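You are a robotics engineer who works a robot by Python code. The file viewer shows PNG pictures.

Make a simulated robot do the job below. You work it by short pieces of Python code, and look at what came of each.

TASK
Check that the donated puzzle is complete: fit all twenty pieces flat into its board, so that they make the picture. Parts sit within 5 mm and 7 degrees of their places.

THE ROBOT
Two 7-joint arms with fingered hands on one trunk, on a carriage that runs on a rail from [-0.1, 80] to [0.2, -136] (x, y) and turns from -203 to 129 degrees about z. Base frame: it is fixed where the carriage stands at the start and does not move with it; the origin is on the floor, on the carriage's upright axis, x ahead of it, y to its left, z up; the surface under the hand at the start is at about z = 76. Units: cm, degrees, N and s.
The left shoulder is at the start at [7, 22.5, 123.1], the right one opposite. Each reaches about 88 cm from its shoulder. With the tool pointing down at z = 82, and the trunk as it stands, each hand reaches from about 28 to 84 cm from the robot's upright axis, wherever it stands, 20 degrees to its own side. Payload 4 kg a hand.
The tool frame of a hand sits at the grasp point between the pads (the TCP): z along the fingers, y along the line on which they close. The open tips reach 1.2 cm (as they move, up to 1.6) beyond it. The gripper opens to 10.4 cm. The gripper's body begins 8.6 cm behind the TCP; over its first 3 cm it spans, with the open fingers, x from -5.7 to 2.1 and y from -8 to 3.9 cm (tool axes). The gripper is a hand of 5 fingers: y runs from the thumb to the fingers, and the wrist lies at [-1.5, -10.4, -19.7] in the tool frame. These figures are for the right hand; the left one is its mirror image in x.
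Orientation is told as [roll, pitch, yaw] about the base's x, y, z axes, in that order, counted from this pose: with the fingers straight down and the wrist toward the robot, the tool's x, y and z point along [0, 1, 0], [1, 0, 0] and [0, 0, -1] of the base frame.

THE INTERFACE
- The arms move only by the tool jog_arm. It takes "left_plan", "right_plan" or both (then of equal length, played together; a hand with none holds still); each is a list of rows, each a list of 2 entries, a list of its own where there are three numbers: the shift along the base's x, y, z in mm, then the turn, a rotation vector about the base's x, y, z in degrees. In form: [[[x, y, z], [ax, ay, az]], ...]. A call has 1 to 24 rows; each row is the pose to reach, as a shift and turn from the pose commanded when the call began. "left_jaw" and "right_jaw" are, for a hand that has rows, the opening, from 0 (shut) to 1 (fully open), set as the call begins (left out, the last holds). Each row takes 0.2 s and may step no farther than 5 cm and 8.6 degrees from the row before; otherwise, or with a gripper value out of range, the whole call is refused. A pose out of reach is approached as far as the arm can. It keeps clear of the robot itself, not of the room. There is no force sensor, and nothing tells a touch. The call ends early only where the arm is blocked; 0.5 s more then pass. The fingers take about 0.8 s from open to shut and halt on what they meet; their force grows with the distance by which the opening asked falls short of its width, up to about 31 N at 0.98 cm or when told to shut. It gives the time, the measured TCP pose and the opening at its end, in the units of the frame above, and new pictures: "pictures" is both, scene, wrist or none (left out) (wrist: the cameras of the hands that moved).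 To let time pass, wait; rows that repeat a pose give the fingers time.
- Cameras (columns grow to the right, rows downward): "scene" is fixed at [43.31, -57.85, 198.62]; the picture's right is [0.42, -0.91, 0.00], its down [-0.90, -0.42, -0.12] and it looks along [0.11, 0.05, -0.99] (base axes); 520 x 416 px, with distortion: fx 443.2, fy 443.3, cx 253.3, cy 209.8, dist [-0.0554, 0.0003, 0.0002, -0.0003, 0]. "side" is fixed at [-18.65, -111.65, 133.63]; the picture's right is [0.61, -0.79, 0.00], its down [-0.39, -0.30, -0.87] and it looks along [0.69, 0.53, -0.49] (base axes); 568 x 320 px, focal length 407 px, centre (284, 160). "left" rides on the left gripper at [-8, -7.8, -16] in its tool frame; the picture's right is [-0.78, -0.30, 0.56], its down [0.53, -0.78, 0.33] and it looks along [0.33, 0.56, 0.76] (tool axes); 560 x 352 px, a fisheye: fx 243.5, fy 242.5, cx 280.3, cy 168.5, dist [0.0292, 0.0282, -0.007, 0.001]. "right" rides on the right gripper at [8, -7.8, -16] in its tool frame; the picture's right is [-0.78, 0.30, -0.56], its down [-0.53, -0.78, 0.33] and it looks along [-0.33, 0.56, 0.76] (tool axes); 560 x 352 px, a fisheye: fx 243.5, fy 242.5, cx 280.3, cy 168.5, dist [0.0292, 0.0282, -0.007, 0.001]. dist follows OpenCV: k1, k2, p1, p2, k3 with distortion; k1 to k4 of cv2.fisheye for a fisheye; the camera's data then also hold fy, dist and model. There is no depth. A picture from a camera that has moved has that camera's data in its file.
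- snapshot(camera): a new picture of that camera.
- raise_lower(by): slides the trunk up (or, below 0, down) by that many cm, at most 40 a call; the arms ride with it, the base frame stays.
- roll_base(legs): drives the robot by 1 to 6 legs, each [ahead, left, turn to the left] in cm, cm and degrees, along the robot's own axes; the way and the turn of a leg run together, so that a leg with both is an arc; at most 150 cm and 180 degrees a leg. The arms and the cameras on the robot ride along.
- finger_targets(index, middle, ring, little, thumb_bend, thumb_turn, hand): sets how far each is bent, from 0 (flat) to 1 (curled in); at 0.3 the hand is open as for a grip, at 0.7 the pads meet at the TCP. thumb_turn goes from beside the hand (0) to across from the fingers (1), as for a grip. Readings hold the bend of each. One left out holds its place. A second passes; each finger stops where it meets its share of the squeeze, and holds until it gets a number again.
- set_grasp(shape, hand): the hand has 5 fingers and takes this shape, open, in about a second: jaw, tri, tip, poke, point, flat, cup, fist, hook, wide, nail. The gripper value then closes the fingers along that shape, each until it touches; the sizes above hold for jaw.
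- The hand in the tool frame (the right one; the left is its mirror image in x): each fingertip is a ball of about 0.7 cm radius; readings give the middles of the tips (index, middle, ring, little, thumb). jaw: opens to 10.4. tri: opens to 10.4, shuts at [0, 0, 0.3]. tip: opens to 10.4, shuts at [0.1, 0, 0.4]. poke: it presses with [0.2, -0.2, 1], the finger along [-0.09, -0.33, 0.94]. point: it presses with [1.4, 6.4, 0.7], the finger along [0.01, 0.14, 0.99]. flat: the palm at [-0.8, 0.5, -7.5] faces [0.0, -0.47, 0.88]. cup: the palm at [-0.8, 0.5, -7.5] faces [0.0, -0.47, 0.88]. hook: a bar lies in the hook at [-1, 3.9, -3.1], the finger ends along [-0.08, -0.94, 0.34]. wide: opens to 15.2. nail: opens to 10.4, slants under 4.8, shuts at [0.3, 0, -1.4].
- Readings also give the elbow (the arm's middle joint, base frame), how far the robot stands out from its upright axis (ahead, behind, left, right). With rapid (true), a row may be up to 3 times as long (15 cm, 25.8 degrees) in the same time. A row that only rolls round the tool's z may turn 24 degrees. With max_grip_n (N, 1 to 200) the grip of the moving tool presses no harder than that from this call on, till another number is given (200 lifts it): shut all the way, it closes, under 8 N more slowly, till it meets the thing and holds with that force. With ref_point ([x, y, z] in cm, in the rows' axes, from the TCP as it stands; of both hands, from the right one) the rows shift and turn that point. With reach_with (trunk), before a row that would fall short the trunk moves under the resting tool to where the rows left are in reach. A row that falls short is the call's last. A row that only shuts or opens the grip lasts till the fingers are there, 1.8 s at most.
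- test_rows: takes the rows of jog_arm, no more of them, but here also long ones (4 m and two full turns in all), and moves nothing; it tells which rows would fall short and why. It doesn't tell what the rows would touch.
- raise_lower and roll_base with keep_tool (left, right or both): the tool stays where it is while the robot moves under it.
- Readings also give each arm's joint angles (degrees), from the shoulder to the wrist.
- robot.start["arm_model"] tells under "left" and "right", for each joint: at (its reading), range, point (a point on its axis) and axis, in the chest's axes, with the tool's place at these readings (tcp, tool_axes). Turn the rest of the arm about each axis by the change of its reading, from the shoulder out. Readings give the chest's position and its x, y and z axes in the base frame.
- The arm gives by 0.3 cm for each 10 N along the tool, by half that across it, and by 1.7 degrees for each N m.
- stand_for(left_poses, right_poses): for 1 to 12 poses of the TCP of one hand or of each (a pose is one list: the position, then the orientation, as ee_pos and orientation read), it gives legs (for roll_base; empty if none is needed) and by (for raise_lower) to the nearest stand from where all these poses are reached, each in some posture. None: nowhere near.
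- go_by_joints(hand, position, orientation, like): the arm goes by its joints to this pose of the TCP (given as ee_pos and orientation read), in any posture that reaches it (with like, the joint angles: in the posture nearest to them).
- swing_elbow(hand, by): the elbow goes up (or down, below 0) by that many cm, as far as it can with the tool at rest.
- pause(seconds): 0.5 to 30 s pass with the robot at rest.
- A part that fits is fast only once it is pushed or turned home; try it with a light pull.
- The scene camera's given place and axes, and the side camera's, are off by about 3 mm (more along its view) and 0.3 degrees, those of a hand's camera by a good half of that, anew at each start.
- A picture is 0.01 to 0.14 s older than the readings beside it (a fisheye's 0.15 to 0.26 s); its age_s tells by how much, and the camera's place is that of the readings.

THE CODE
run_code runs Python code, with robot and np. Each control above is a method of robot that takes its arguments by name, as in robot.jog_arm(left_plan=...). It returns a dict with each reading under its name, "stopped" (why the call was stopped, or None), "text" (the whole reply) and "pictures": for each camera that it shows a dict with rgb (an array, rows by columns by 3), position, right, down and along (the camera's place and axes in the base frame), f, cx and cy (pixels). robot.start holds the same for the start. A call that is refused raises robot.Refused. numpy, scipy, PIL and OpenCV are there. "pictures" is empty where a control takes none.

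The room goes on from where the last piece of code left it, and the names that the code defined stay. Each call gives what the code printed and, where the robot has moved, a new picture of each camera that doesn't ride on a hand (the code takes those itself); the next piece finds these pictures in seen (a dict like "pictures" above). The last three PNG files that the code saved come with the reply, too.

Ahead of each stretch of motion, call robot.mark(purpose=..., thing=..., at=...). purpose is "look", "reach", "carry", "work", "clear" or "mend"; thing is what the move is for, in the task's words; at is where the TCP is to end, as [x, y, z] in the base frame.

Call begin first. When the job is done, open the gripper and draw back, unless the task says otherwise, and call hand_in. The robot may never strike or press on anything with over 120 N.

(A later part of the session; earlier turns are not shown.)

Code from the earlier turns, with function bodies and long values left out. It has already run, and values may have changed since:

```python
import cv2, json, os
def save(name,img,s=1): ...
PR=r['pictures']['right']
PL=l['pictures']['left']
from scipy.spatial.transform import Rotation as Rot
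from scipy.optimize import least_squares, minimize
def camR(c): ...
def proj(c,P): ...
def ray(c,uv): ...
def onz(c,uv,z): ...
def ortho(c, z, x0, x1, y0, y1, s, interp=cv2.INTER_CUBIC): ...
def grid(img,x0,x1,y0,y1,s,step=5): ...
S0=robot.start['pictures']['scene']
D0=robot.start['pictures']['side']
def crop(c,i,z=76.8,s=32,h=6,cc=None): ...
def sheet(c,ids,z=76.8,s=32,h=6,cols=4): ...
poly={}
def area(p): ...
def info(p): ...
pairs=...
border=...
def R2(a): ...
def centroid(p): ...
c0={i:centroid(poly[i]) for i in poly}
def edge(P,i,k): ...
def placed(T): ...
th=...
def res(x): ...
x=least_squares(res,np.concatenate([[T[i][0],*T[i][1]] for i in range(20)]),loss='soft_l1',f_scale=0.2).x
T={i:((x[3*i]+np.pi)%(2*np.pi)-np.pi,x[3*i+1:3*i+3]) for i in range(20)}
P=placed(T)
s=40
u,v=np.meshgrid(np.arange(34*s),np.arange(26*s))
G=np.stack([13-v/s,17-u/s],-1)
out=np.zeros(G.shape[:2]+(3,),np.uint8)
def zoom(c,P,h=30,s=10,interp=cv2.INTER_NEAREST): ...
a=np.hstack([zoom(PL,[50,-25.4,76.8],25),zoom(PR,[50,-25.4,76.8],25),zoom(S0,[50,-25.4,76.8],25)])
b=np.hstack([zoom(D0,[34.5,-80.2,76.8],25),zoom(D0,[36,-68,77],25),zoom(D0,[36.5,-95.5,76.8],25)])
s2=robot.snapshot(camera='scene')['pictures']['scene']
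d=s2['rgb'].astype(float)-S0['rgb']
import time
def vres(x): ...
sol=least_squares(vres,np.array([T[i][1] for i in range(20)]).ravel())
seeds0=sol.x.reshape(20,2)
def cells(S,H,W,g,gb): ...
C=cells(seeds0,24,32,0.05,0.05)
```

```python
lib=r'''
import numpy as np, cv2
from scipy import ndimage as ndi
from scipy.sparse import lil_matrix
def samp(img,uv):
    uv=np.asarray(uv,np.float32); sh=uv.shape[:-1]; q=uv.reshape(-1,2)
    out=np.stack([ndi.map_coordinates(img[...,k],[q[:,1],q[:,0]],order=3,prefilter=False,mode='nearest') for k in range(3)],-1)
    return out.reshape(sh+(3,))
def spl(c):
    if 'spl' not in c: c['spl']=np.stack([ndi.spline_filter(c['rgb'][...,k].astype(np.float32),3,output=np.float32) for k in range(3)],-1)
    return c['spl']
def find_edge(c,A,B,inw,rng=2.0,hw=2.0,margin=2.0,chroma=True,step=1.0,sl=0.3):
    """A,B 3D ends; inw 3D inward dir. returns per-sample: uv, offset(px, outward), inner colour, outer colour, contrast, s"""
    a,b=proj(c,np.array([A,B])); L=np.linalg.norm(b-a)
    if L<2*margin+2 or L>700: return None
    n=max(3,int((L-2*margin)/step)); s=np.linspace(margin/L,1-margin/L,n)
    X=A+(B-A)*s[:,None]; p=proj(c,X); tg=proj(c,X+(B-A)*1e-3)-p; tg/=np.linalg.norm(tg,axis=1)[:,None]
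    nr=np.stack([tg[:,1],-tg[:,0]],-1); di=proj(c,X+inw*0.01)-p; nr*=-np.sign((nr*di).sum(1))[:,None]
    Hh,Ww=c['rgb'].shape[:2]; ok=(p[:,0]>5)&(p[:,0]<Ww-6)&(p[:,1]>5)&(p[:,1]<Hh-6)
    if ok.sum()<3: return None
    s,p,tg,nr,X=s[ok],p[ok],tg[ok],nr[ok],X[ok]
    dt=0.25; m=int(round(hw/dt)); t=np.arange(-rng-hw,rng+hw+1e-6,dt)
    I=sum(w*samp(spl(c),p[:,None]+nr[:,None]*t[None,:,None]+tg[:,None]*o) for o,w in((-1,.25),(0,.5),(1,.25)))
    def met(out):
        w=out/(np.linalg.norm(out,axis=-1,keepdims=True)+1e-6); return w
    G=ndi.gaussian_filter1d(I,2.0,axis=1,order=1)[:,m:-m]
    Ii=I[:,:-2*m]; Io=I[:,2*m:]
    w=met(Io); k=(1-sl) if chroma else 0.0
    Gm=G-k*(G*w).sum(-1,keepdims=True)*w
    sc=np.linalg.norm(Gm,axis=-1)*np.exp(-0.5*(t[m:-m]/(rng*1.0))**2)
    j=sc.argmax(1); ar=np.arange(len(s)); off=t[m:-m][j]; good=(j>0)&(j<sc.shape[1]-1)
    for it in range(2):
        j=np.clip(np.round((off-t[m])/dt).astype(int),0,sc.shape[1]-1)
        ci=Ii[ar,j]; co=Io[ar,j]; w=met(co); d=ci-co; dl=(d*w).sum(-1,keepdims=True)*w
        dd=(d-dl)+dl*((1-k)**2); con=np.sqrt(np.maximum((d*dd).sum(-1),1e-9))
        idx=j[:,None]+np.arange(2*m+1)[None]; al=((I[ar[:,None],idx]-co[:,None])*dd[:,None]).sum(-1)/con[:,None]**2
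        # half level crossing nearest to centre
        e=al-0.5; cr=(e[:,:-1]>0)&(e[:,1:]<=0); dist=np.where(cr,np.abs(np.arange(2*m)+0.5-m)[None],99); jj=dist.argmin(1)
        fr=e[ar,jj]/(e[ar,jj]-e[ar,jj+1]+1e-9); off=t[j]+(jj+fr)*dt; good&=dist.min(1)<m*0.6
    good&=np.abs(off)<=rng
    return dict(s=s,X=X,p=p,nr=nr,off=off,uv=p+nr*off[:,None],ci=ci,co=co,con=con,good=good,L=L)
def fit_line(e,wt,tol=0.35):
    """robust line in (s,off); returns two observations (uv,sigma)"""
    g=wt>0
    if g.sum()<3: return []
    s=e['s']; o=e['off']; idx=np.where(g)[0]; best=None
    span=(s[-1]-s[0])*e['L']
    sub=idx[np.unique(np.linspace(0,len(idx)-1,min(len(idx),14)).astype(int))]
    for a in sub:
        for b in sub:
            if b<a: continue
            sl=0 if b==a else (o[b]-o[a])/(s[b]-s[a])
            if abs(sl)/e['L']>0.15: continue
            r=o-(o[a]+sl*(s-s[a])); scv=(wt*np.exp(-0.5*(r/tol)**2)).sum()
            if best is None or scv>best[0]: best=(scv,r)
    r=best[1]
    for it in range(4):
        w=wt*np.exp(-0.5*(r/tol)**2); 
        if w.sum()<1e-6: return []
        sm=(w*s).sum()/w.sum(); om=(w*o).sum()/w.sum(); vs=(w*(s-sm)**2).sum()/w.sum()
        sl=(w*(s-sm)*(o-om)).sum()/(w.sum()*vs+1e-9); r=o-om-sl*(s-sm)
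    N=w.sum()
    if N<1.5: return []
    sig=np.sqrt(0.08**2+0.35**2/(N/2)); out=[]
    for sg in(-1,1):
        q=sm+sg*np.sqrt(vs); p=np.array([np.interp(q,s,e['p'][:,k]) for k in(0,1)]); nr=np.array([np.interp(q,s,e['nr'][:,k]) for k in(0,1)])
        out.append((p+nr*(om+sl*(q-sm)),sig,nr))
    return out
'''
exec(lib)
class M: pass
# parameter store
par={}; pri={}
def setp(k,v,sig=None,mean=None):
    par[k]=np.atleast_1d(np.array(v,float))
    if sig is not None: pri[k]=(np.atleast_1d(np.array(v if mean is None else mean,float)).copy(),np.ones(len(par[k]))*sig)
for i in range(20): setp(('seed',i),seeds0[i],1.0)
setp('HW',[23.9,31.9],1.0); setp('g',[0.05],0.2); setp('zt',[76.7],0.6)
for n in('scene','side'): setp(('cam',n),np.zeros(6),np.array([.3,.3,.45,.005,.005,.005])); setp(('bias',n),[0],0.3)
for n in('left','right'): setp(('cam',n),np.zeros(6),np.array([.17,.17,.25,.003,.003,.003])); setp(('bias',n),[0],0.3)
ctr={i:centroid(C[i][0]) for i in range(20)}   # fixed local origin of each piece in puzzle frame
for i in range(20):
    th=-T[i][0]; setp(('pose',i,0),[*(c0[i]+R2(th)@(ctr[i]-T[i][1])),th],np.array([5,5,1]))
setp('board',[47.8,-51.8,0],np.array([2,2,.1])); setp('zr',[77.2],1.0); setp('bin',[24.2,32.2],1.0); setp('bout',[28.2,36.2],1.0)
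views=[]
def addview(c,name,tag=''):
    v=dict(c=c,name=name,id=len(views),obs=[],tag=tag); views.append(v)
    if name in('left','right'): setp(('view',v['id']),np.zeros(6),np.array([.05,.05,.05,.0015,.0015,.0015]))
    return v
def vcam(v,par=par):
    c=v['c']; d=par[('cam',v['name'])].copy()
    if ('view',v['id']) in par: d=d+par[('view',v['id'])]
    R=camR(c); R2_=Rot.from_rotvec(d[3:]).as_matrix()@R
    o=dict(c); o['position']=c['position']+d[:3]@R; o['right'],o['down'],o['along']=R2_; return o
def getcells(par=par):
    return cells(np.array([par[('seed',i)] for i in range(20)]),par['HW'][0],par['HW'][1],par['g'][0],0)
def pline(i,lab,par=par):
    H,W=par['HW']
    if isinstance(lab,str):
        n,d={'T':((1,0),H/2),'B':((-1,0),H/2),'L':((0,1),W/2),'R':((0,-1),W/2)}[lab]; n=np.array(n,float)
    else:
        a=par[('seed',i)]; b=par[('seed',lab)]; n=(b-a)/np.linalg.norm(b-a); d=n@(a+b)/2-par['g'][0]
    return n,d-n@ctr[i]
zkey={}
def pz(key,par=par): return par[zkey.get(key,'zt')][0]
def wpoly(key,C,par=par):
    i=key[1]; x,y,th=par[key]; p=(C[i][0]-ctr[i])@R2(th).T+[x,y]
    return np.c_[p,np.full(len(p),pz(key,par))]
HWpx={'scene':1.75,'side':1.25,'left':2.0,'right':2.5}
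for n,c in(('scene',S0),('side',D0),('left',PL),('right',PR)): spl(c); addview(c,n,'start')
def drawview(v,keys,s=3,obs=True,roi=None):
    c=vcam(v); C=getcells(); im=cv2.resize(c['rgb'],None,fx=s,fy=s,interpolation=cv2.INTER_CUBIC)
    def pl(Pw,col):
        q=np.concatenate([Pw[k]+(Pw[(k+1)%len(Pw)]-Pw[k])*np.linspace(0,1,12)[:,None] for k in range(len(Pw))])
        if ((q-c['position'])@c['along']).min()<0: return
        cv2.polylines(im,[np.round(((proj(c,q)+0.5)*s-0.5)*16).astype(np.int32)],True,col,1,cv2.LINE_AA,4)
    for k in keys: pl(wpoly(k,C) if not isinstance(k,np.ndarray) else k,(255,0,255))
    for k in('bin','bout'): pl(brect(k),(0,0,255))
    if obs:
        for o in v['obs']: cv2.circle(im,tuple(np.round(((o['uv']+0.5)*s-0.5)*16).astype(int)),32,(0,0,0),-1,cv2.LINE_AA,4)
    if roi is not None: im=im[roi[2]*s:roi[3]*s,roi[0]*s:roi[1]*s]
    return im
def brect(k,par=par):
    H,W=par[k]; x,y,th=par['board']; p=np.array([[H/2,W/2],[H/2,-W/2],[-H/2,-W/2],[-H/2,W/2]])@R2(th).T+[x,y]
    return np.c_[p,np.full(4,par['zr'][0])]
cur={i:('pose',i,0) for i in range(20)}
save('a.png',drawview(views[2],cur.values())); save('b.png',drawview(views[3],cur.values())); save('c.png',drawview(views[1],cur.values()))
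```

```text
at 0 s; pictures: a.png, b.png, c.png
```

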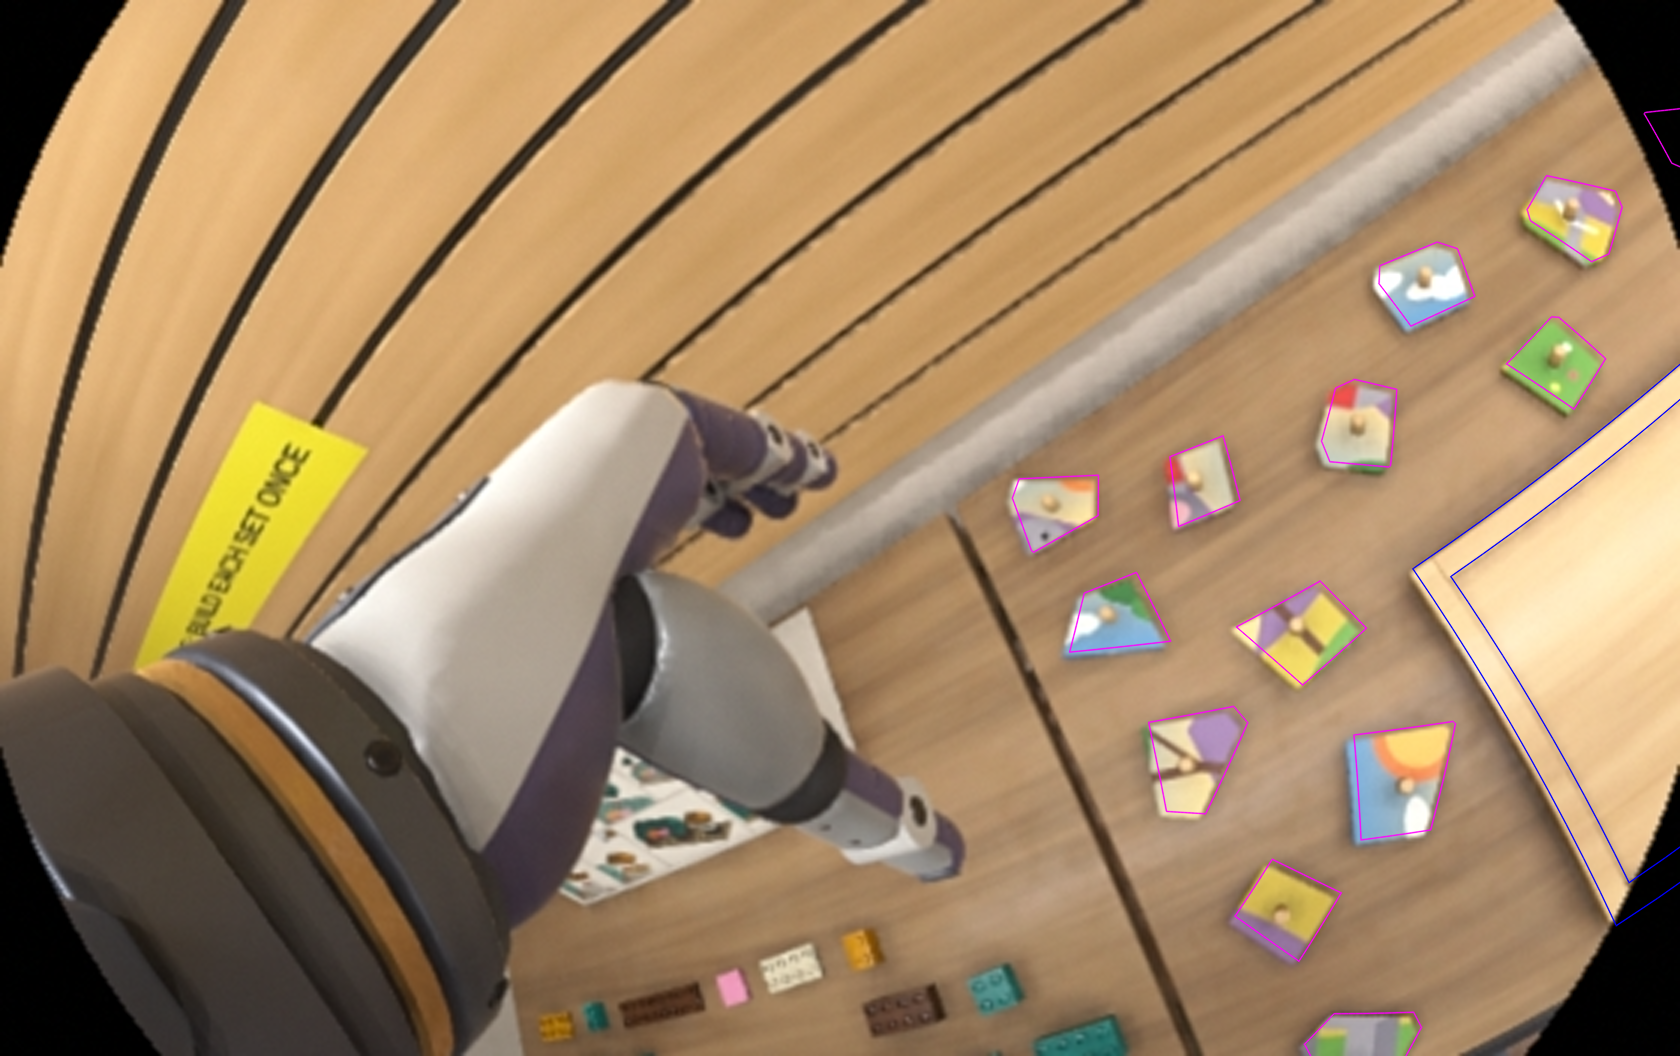

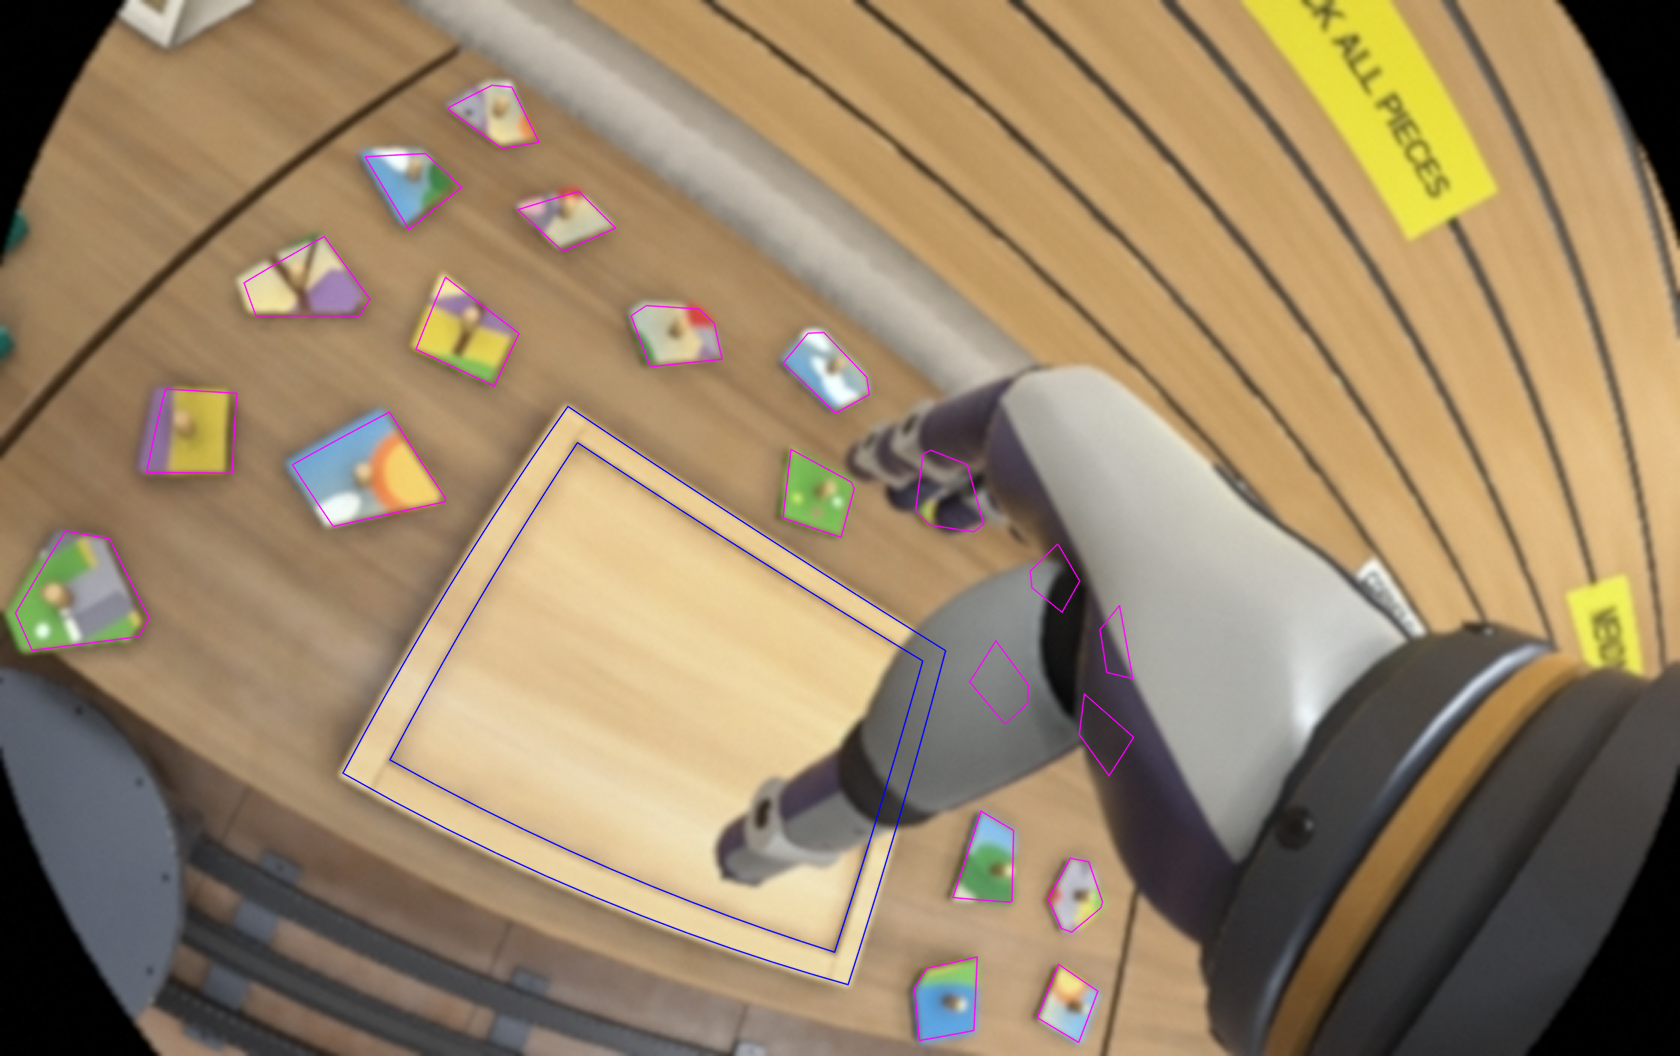

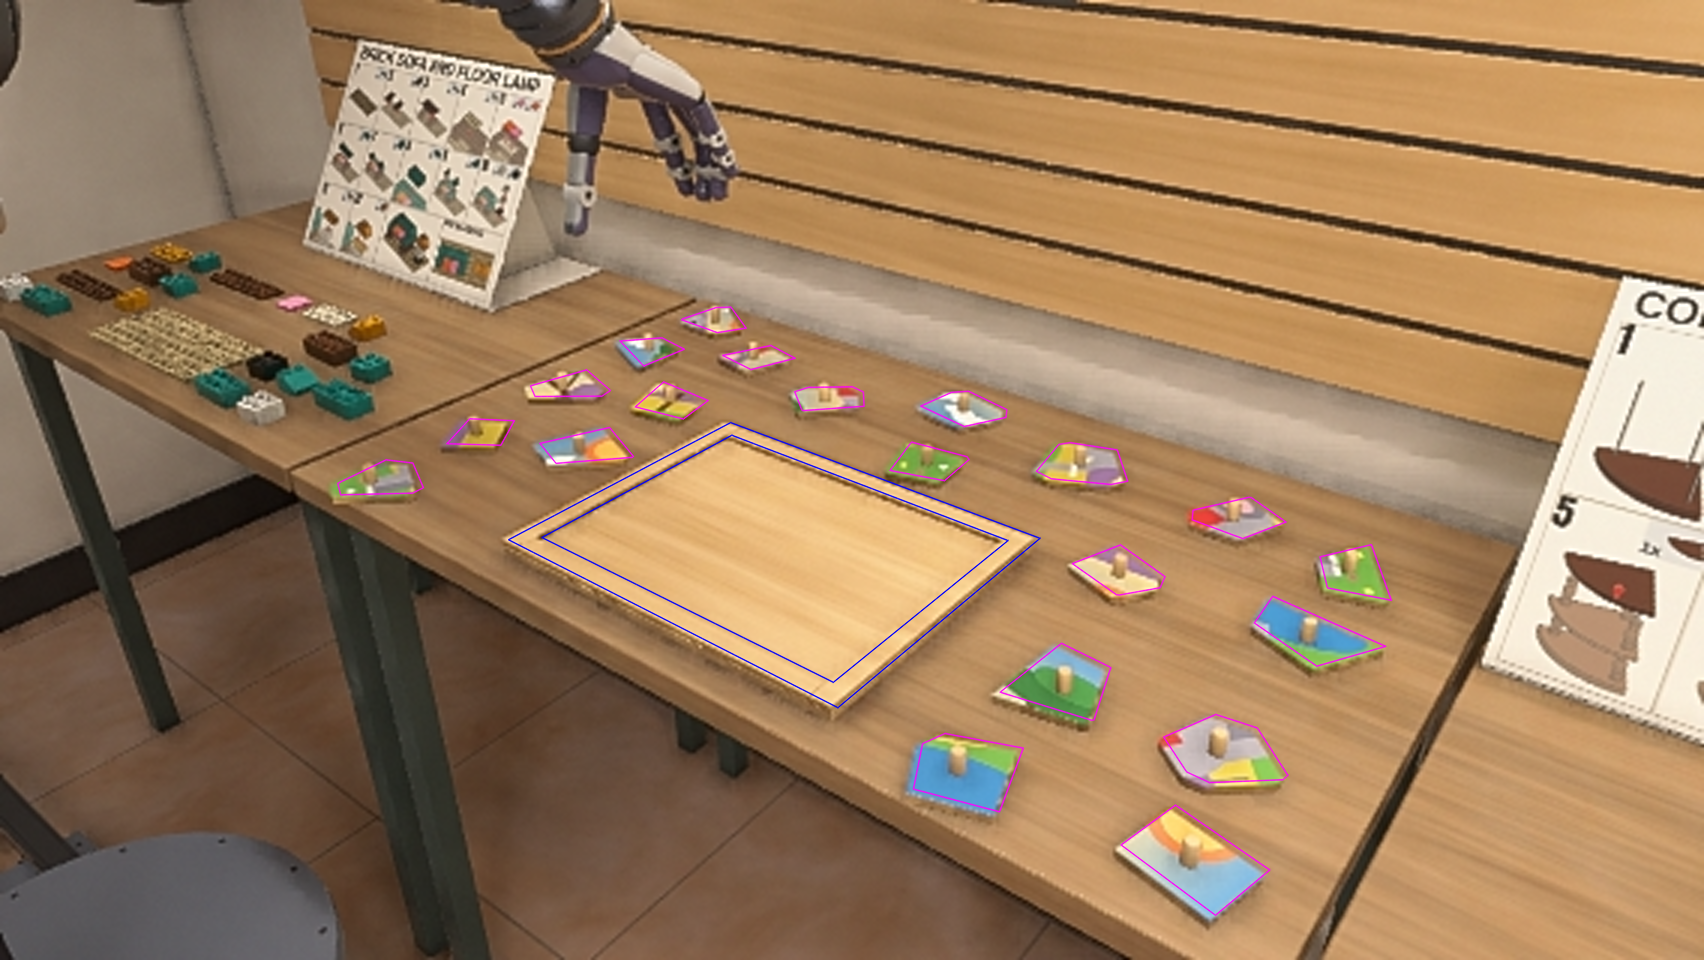

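```python
import scipy.sparse as sp, scipy.sparse.linalg as spla
for n in HWpx: setp(('pp',n),[0,0],0.5)
def vcam(v,par=par):
    c=v['c']; d=par[('cam',v['name'])].copy()
    if ('view',v['id']) in par: d=d+par[('view',v['id'])]
    R=camR(c); Rn=Rot.from_rotvec(d[3:]).as_matrix()@R
    o=dict(c); o['position']=c['position']+d[:3]@R; o['right'],o['down'],o['along']=Rn
    o['cx']=c['cx']+par[('pp',v['name'])][0]; o['cy']=c['cy']+par[('pp',v['name'])][1]; return o
NB={'T':(1,0),'B':(-1,0),'L':(0,1),'R':(0,-1)}
def mkobs(v,c,uv,sig,nr,key,lab,z,nw):
    X=onz(c,uv,z); X2=onz(c,uv+nr*0.5,z); sc=abs((X2-X)[:2]@nw)*2
    c0_=v['c']; R=camR(c0_); r0=ray(c0_,np.array([uv,uv+[.5,0],uv+[0,.5]]))@R.T
    return dict(uv=uv,sig=sig,key=key,lab=lab,sc=sc,r=r0[0],ru=(r0[1]-r0[0])*2,rv=(r0[2]-r0[0])*2)
def maskok(v,uv):
    m=v.get('mask')
    if m is None: return np.ones(len(uv),bool)
    q=np.round(uv).astype(int); return m[np.clip(q[:,1],0,m.shape[0]-1),np.clip(q[:,0],0,m.shape[1]-1)]==0
knob={i:np.zeros(2) for i in range(20)}; KH=2.0; KR=0.6
def knobw(key,par=par):
    x,y,th=par[key]; return np.array([*(R2(th)@knob[key[1]]+[x,y]),pz(key,par)])
def knobclear(c,uv,ks,pad=2.0):
    ok=np.ones(len(uv),bool)
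    for K in ks:
        dist=np.linalg.norm(K-c['position']); a,b=proj(c,np.array([K,K+[0,0,KH]])); r=KR*c['f']/dist*1.25+pad
        t=np.clip(((uv-a)@(b-a))/((b-a)@(b-a)+1e-9),0,1); ok&=np.linalg.norm(uv-a-t[:,None]*(b-a),axis=1)>r
    return ok
def measure(v,keys,rng=2.0,board=True,maxd=1e9,skip=None):
    c=vcam(v); C=getcells(); obs=[]; hw=HWpx[v['name']]; ks=[knobw(k) for k in keys]
    for key in keys:
        i=key[1]; Pw=wpoly(key,C); n=len(Pw); m=Pw.mean(0)
        if (m-c['position'])@c['along']<0.25*np.linalg.norm(m-c['position']) or np.linalg.norm(m-c['position'])>maxd: continue
        for k,lab in enumerate(C[i][1]):
            if skip is not None and skip(key,lab): continue
            A,B=Pw[k],Pw[(k+1)%n]; nw=R2(par[key][2])@pline(i,lab)[0]
            e=find_edge(c,A,B,-np.r_[nw,0],rng=rng,hw=hw,margin=hw+0.5)
            if e is None: continue
            wood=(e['co'][:,0]>=e['co'][:,1])&(e['co'][:,1]>=e['co'][:,2])
            wt=e['good']*wood*maskok(v,e['p'])*knobclear(c,e['p'],[K for K in ks if np.linalg.norm(K-m)<12])*np.clip(e['con']/45,0,1)**2*(e['con']>12)
            for uv,sig,nr in fit_line(e,wt): obs.append(mkobs(v,c,uv,sig,nr,key,lab,A[2],nw))
    if board:
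        for bk in('bout','bin'):
            Pw=brect(bk)
            for k,lab in enumerate('TRBL'):
                nw=R2(par['board'][2])@np.array(NB[lab],float); A,B=Pw[k],Pw[(k+1)%4]
                if bk=='bin':
                    # only where the inner wall faces the camera (dark band)
                    if (A-c['position'])[:2]@nw/(c['position'][2]-A[2])*0.6*c['f']/np.linalg.norm((A+B)/2-c['position'])<2.0 or v.get('nobin'): continue
                for q in range(4):
                    a=A+(B-A)*q/4; b=A+(B-A)*(q+1)/4; m=(a+b)/2
                    if (m-c['position'])@c['along']<0.25*np.linalg.norm(m-c['position']) or np.linalg.norm(m-c['position'])>maxd: continue
                    sg=1 if bk=='bout' else -1
                    e=find_edge(c,a,b,-sg*np.r_[nw,0],rng=rng,hw=hw,margin=hw,chroma=False)
                    if e is None: continue
                    wood=(e['co'][:,0]>=e['co'][:,1])&(e['co'][:,1]>=e['co'][:,2]+5)&(e['ci'][:,0]>=e['ci'][:,2]+30)&(e['ci'].sum(1)>e['co'].sum(1))
                    wt=e['good']*wood*maskok(v,e['p'])*np.clip(e['con']/45,0,1)**2*(e['con']>15)
                    for uv,sig,nr in fit_line(e,wt): obs.append(mkobs(v,c,uv,np.hypot(sig,0.12),nr,bk,lab,A[2],nw))
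    v['obs']=obs; return len(obs)
for n in HWpx: setp(('bbias',n),[0],0.15)
def build(vs):
    idx={}; n=1
    for k,p in par.items(): idx[k]=np.arange(n,n+len(p)); n+=len(p)
    S=[];D=[]
    Z=lambda m:np.zeros(m,int)
    for v in vs:
        R=camR(v['c']); base=np.r_[idx[('cam',v['name'])],idx.get(('view',v['id']),Z(6)),idx[('pp',v['name'])]]
        for o in v['obs']:
            key,lab=o['key'],o['lab']; isb=isinstance(key,str)
            pose=idx['board' if isb else key]; z=idx['zr' if isb else zkey.get(key,'zt')]
            if isinstance(lab,str):
                sd=Z(5); dim=idx[key if isb else 'HW'][0 if lab in 'TB' else 1]; nn=NB[lab]; vor=0
            else: sd=np.r_[idx[('seed',key[1])],idx[('seed',lab)],idx['g']]; dim=0; nn=(0,0); vor=1
            S.append(np.r_[base,pose,z,sd,dim,idx[('bbias' if isb else 'bias',v['name'])]])
            D.append(np.r_[o['r'],o['ru'],o['rv'],v['c']['position'],R.ravel(),nn,vor,(0,0) if isb else ctr[key[1]],o['sc'],o['sig'],-1 if key=='bin' else 1])
    return idx,n,np.array(S,int),np.array(D,float)
def ores(Q,D):
    d=Q[:,0:6]+Q[:,6:12]; r=D[:,0:3]-D[:,3:6]*Q[:,12:13]-D[:,6:9]*Q[:,13:14]; R=D[:,12:21].reshape(-1,3,3)
    r=Rot.from_rotvec(-d[:,3:]).apply(r); r=np.einsum('ni,nij->nj',r,R); o=D[:,9:12]+np.einsum('ni,nij->nj',d[:,:3],R)
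    X=o[:,:2]+r[:,:2]*((Q[:,17]-o[:,2])/r[:,2])[:,None]-Q[:,14:16]; cs,sn=np.cos(Q[:,16]),np.sin(Q[:,16])
    L=np.stack([cs*X[:,0]+sn*X[:,1],-sn*X[:,0]+cs*X[:,1]],-1)+D[:,24:26]
    a=Q[:,18:20]; b=Q[:,20:22]; vor=D[:,23]>0; nv=(b-a)/(np.linalg.norm(b-a,axis=1,keepdims=True)+1e-12)
    n=np.where(vor[:,None],nv,D[:,21:23]); dd=np.where(vor,(nv*(a+b)).sum(1)/2-Q[:,22],Q[:,23]/2)
    return (((L*n).sum(1)-dd)*D[:,28]/D[:,26]-Q[:,24])/D[:,27]
extra=[]   # extra linear priors: (list of (key,comp,coef), value, sigma)
def BA(vs,free=None,it=5,cov=False,verbose=True):
    global COV,IDX
    idx,n,S,D=build(vs); x=np.zeros(n); mu=np.zeros(n); w0=np.zeros(n); fr=np.zeros(n,bool)
    for k,p in par.items():
        x[idx[k]]=p; mu[idx[k]]=pri[k][0]; w0[idx[k]]=1/pri[k][1]**2; fr[idx[k]]=(free is None) or free(k)
    F=np.where(fr)[0]; N,K=S.shape
    for _ in range(it):
        Q=x[S]; r=ores(Q,D); Jv=np.zeros((N,K))
        for k in range(K):
            if 6<=k<12: Jv[:,k]=Jv[:,k-6]; continue
            Q2=Q.copy(); Q2[:,k]+=1e-5; Jv[:,k]=(ores(Q2,D)-r)/1e-5
        w=1/(1+(r/2.0)**2)
        J=sp.csr_matrix((Jv.ravel(),(np.repeat(np.arange(N),K),S.ravel())),shape=(N,n))
        Hs=(J.T@sp.diags(w)@J).toarray()+np.diag(w0); gr=J.T@(w*r)+w0*(x-mu)
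        for terms,val,sig in extra:
            a=np.zeros(n)
            for k,cmp,co in terms: a[idx[k][cmp]]+=co
            nz=np.nonzero(a)[0]; Hs[np.ix_(nz,nz)]+=np.outer(a[nz],a[nz])/sig**2; gr+=a*(a@x-val)/sig**2
        x[F]-=np.linalg.solve(Hs[np.ix_(F,F)],gr[F])
    for k in par: par[k]=x[idx[k]].copy()
    r=ores(x[S],D); p=0
    for v in vs:
        for o in v['obs']: o['res']=r[p]*o['sig']; p+=1
    if cov:
        COV=np.zeros((n,n)); COV[np.ix_(F,F)]=np.linalg.inv(Hs[np.ix_(F,F)]); IDX=idx
    if verbose: print('N',N,'robust chi %.2f'%(1.48*np.median(abs(r))),' '.join('%s%d:%d/%.2fpx'%(v['name'][:2],v['id'],len(v['obs']),1.48*np.median([abs(o['res']) for o in v['obs']])) for v in vs[-8:] if v['obs']))
def show(*ks):
    for k in ks: print(k,par[k].round(4),'+-',np.sqrt(np.diag(COV)[IDX[k]]).round(4))
def polymask(pts,sc,shape=(352,560),circ=True):
    m=np.zeros(shape,np.uint8)
    for p in pts: cv2.fillPoly(m,[np.round(np.array(p)/sc).astype(np.int32)],1)
    if circ:
        u,v=np.meshgrid(np.arange(560),np.arange(352)); m[np.hypot(u-280,v-168.5)>283]=1
    return m
jawR=[(830,440),(1030,345),(1110,350),(1680,650),(1680,1056),(1190,1056),(1180,930),(1080,780),(900,850),(760,905),(700,880),(705,820),(820,720),(880,600),(990,555),(880,530)]
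views[3]['mask']=polymask([jawR],3); views[2]['mask']=polymask([[(1680-u,v) for u,v in jawR]],3)
views[0]['mask']=polymask([[(460,760),(550,630),(630,600),(700,660),(600,830),(560,900),(400,900)],[(0,670),(400,720),(400,900),(0,900)]],3,(416,520),False)
t0=time.time()
for rng in(4,2.5,1.5,1.5):
    for v in views: measure(v,list(cur.values()),rng=rng)
    BA(views,cov=True)
print(time.time()-t0)
show('HW','g','zt','zr','board','bin','bout',*[(a,n) for a in('cam','pp','bias','bbias') for n in HWpx])
save('a.png',drawview(views[2],cur.values())); save('b.png',drawview(views[3],cur.values())); save('c.png',drawview(views[1],cur.values()))
```

```text
N 662 robust chi 0.47 sc0:192/0.07px si1:210/0.10px le2:112/0.07px ri3:148/0.10px
N 662 robust chi 0.48 sc0:194/0.07px si1:210/0.09px le2:112/0.07px ri3:146/0.10px
N 664 robust chi 0.48 sc0:194/0.07px si1:212/0.09px le2:110/0.07px ri3:148/0.10px
N 664 robust chi 0.48 sc0:194/0.07px si1:212/0.09px le2:110/0.07px ri3:148/0.10px
19.681867361068726
HW [23.9361 31.9791] +- [0.1825 0.2384]
g [0.0589] +- [0.0308]
zt [76.8307] +- [0.204]
zr [77.6282] +- [0.2019]
board [ 4.74940e+01 -5.16497e+01  1.40000e-03] +- [0.1413 0.126  0.0018]
bin [24.1554 32.1087] +- [0.1203 0.1361]
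bout [28.0494 36.0357] +- [0.0909 0.1123]
('cam', 'scene') [-0.292  -0.0267 -0.1428  0.0018 -0.0007  0.0006] +- [0.1943 0.1913 0.2459 0.0014 0.0015 0.0017]
('cam', 'side') [ 0.2114 -0.2088  0.162  -0.     -0.0007 -0.0004] +- [0.1937 0.1724 0.2764 0.0012 0.0017 0.0009]
('cam', 'left') [ 1.000e-02 -4.810e-02 -2.119e-01 -3.000e-04 -2.900e-03 -1.000e-04] +- [0.1345 0.126  0.1524 0.002  0.002  0.0018]
('cam', 'right') [-1.008e-01  7.760e-02  2.675e-01  9.000e-04 -4.000e-04 -1.000e-04] +- [0.1218 0.1211 0.1439 0.0018 0.0018 0.0017]
('pp', 'scene') [0.1288 0.077 ] +- [0.4697 0.4698]
('pp', 'side') [0.27   0.1384] +- [0.4269 0.4643]
('pp', 'left') [-0.2385  0.0611] +- [0.4306 0.4318]
('pp', 'right') [ 0.1204 -0.2055] +- [0.3739 0.3863]
('bias', 'scene') [0.0346] +- [0.0419]
('bias', 'side') [0.1534] +- [0.0348]
('bias', 'left') [0.0509] +- [0.0506]
('bias', 'right') [0.1606] +- [0.0469]
('bbias', 'scene') [0.005] +- [0.0746]
('bbias', 'side') [0.0571] +- [0.0586]
('bbias', 'left') [0.0279] +- [0.0942]
('bbias', 'right') [0.0059] +- [0.0939]
at 0 s; pictures: a.png, b.png, c.png
```

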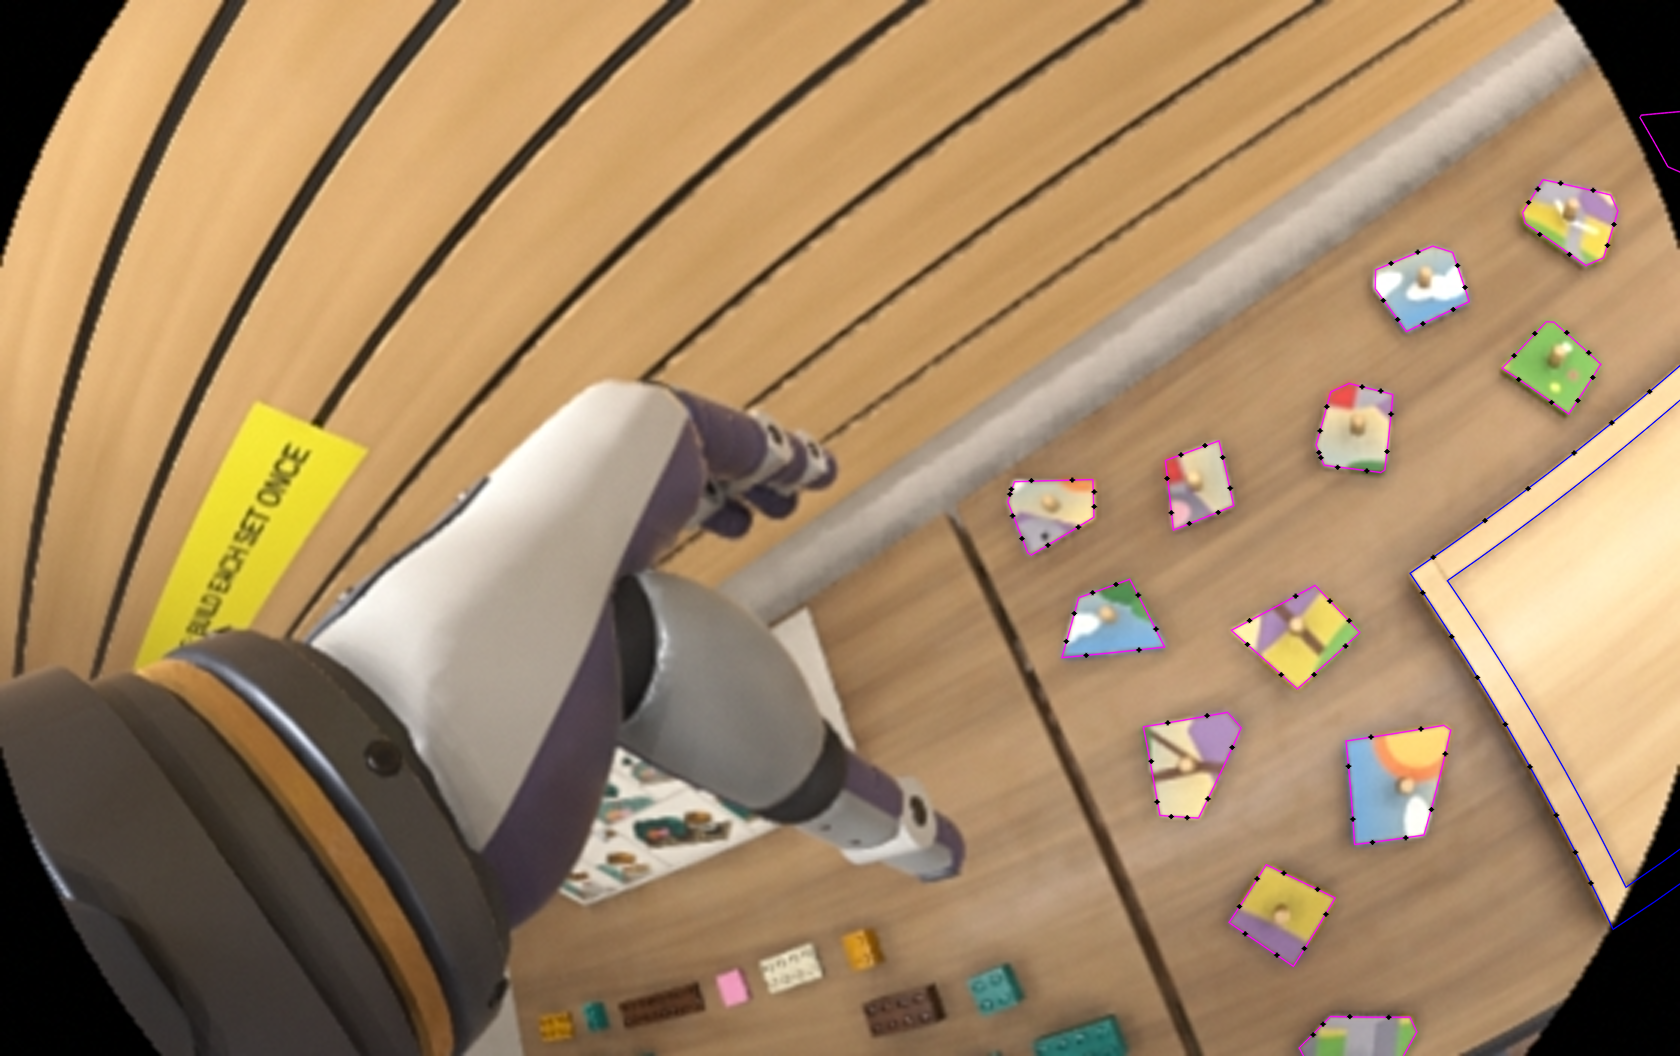

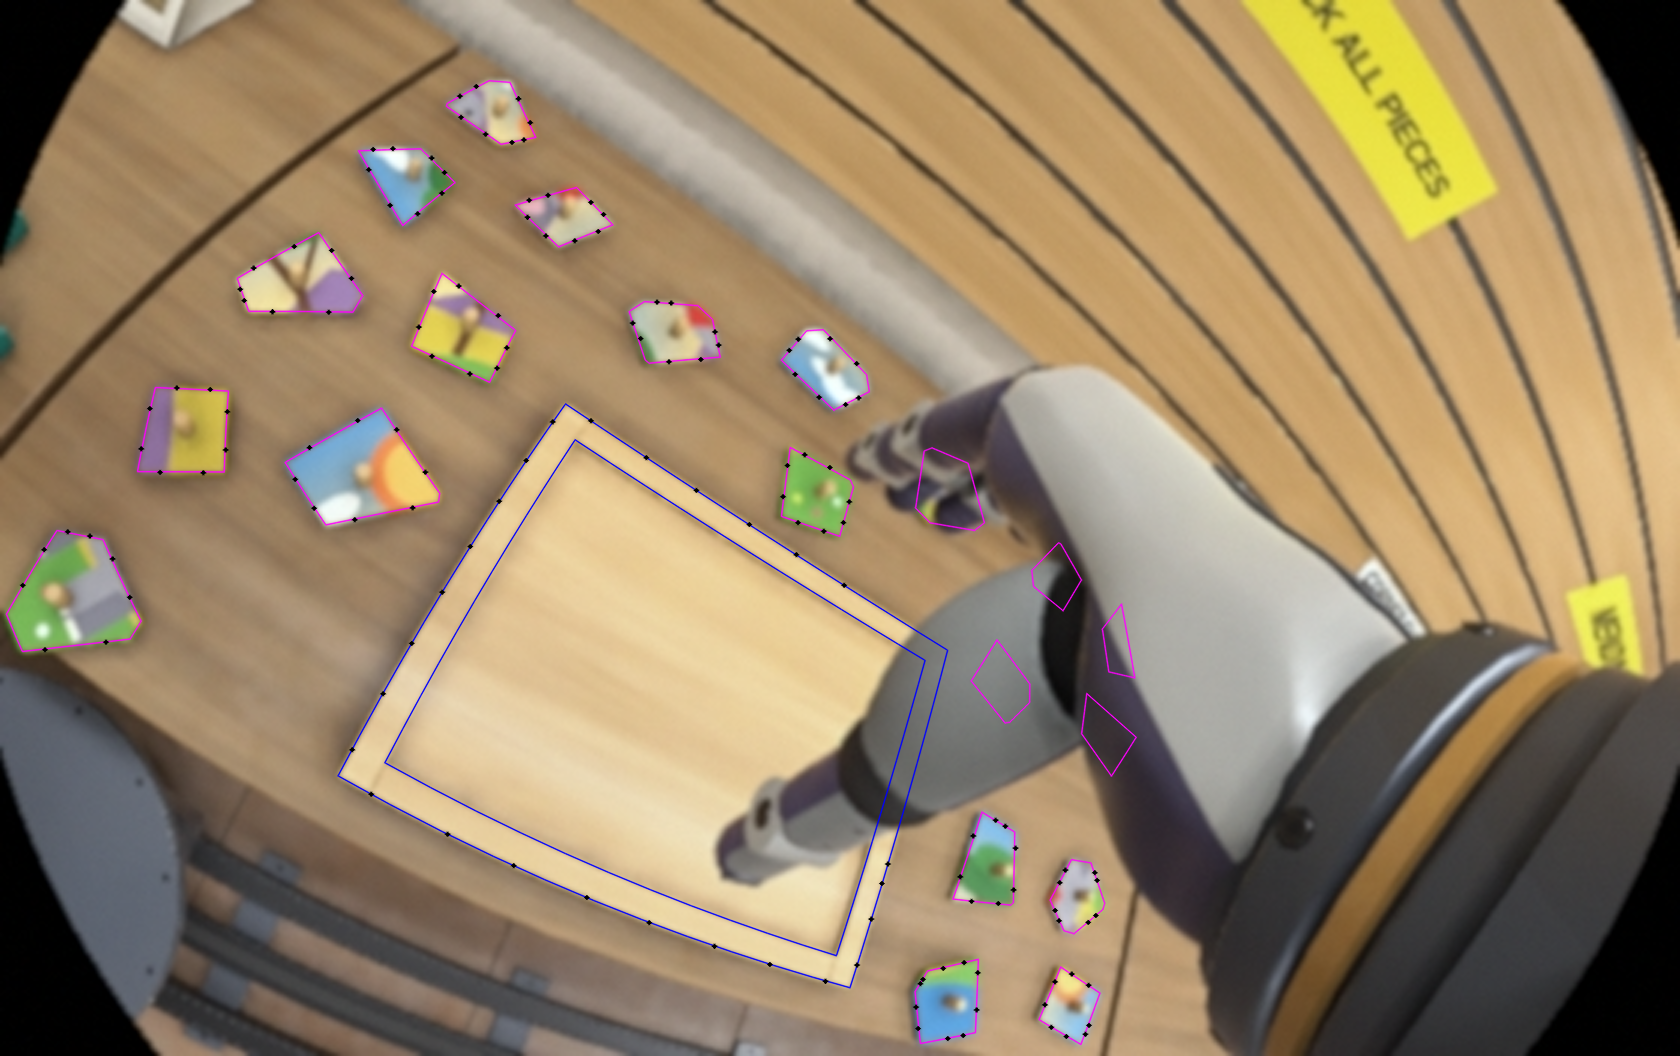

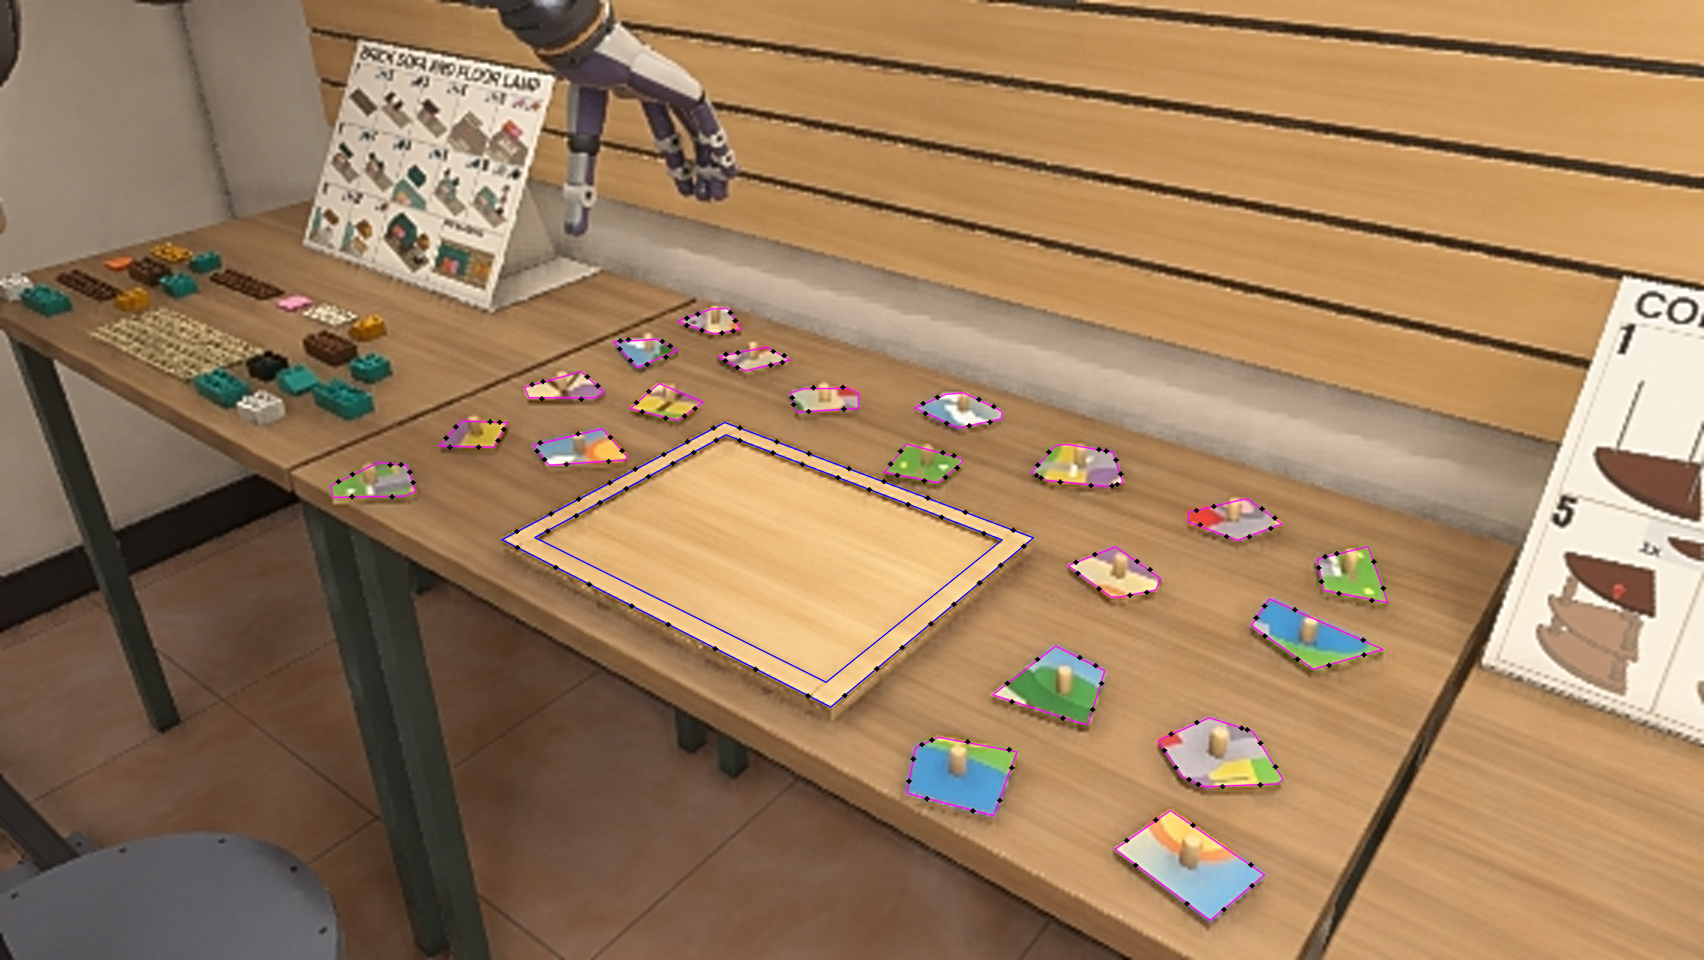

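```python
def circ(K,r,n=24):
    a=np.linspace(0,2*np.pi,n,endpoint=False); return K+np.c_[r*np.cos(a),r*np.sin(a),0*a]
def tile(v,ctr3,curves,h=20,s=9,interp=cv2.INTER_CUBIC):
    c=vcam(v); u,w=np.round(proj(c,np.array(ctr3,float))).astype(int)
    pad=np.pad(c['rgb'],((2*h,2*h),(2*h,2*h),(0,0))); im=pad[max(w+h,0):w+3*h,max(u+h,0):u+3*h]
    if im.shape[:2]!=(2*h,2*h): im=np.zeros((2*h,2*h,3),np.uint8)
    im=cv2.resize(im,None,fx=s,fy=s,interpolation=interp)
    for cv_,col in curves:
        q=np.concatenate([cv_[k]+(cv_[(k+1)%len(cv_)]-cv_[k])*np.linspace(0,1,12 if len(cv_)<12 else 1)[:,None] for k in range(len(cv_))])
        cv2.polylines(im,[np.round(((proj(c,q)-[u-h,w-h]+0.5)*s-0.5)*16).astype(np.int32)],True,col,1,cv2.LINE_AA,4)
    return im
C=getcells()
def kt(v,i,h=20,s=9):
    K=knobw(cur[i]); Pw=wpoly(cur[i],C)
    return tile(v,K+[0,0,0.5],[(circ(K,KR),(0,0,0)),(circ(K+[0,0,KH],KR),(255,0,255)),(Pw-[0,0,0.8],(0,255,255))],h,s)
save('a.png',np.vstack([np.hstack([kt(views[1],i,22,7) for i in r]) for r in([19,18,15,16,12],[7,11,6,5,8])]))
save('b.png',np.vstack([np.hstack([kt(views[0],i,10,15) for i in range(r*5,r*5+5)]) for r in range(4)]))
save('c.png',np.vstack([np.hstack([kt(views[2],i,15,10) for i in r]) for r in([0,1,2,3,4],[9,10,13,14,8])]+[np.hstack([kt(views[3],i,15,10) for i in r]) for r in([17,13,14,10,8],[15,18,19,16,3])]))
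```

```text
at 0 s; pictures: a.png, b.png, c.png
```

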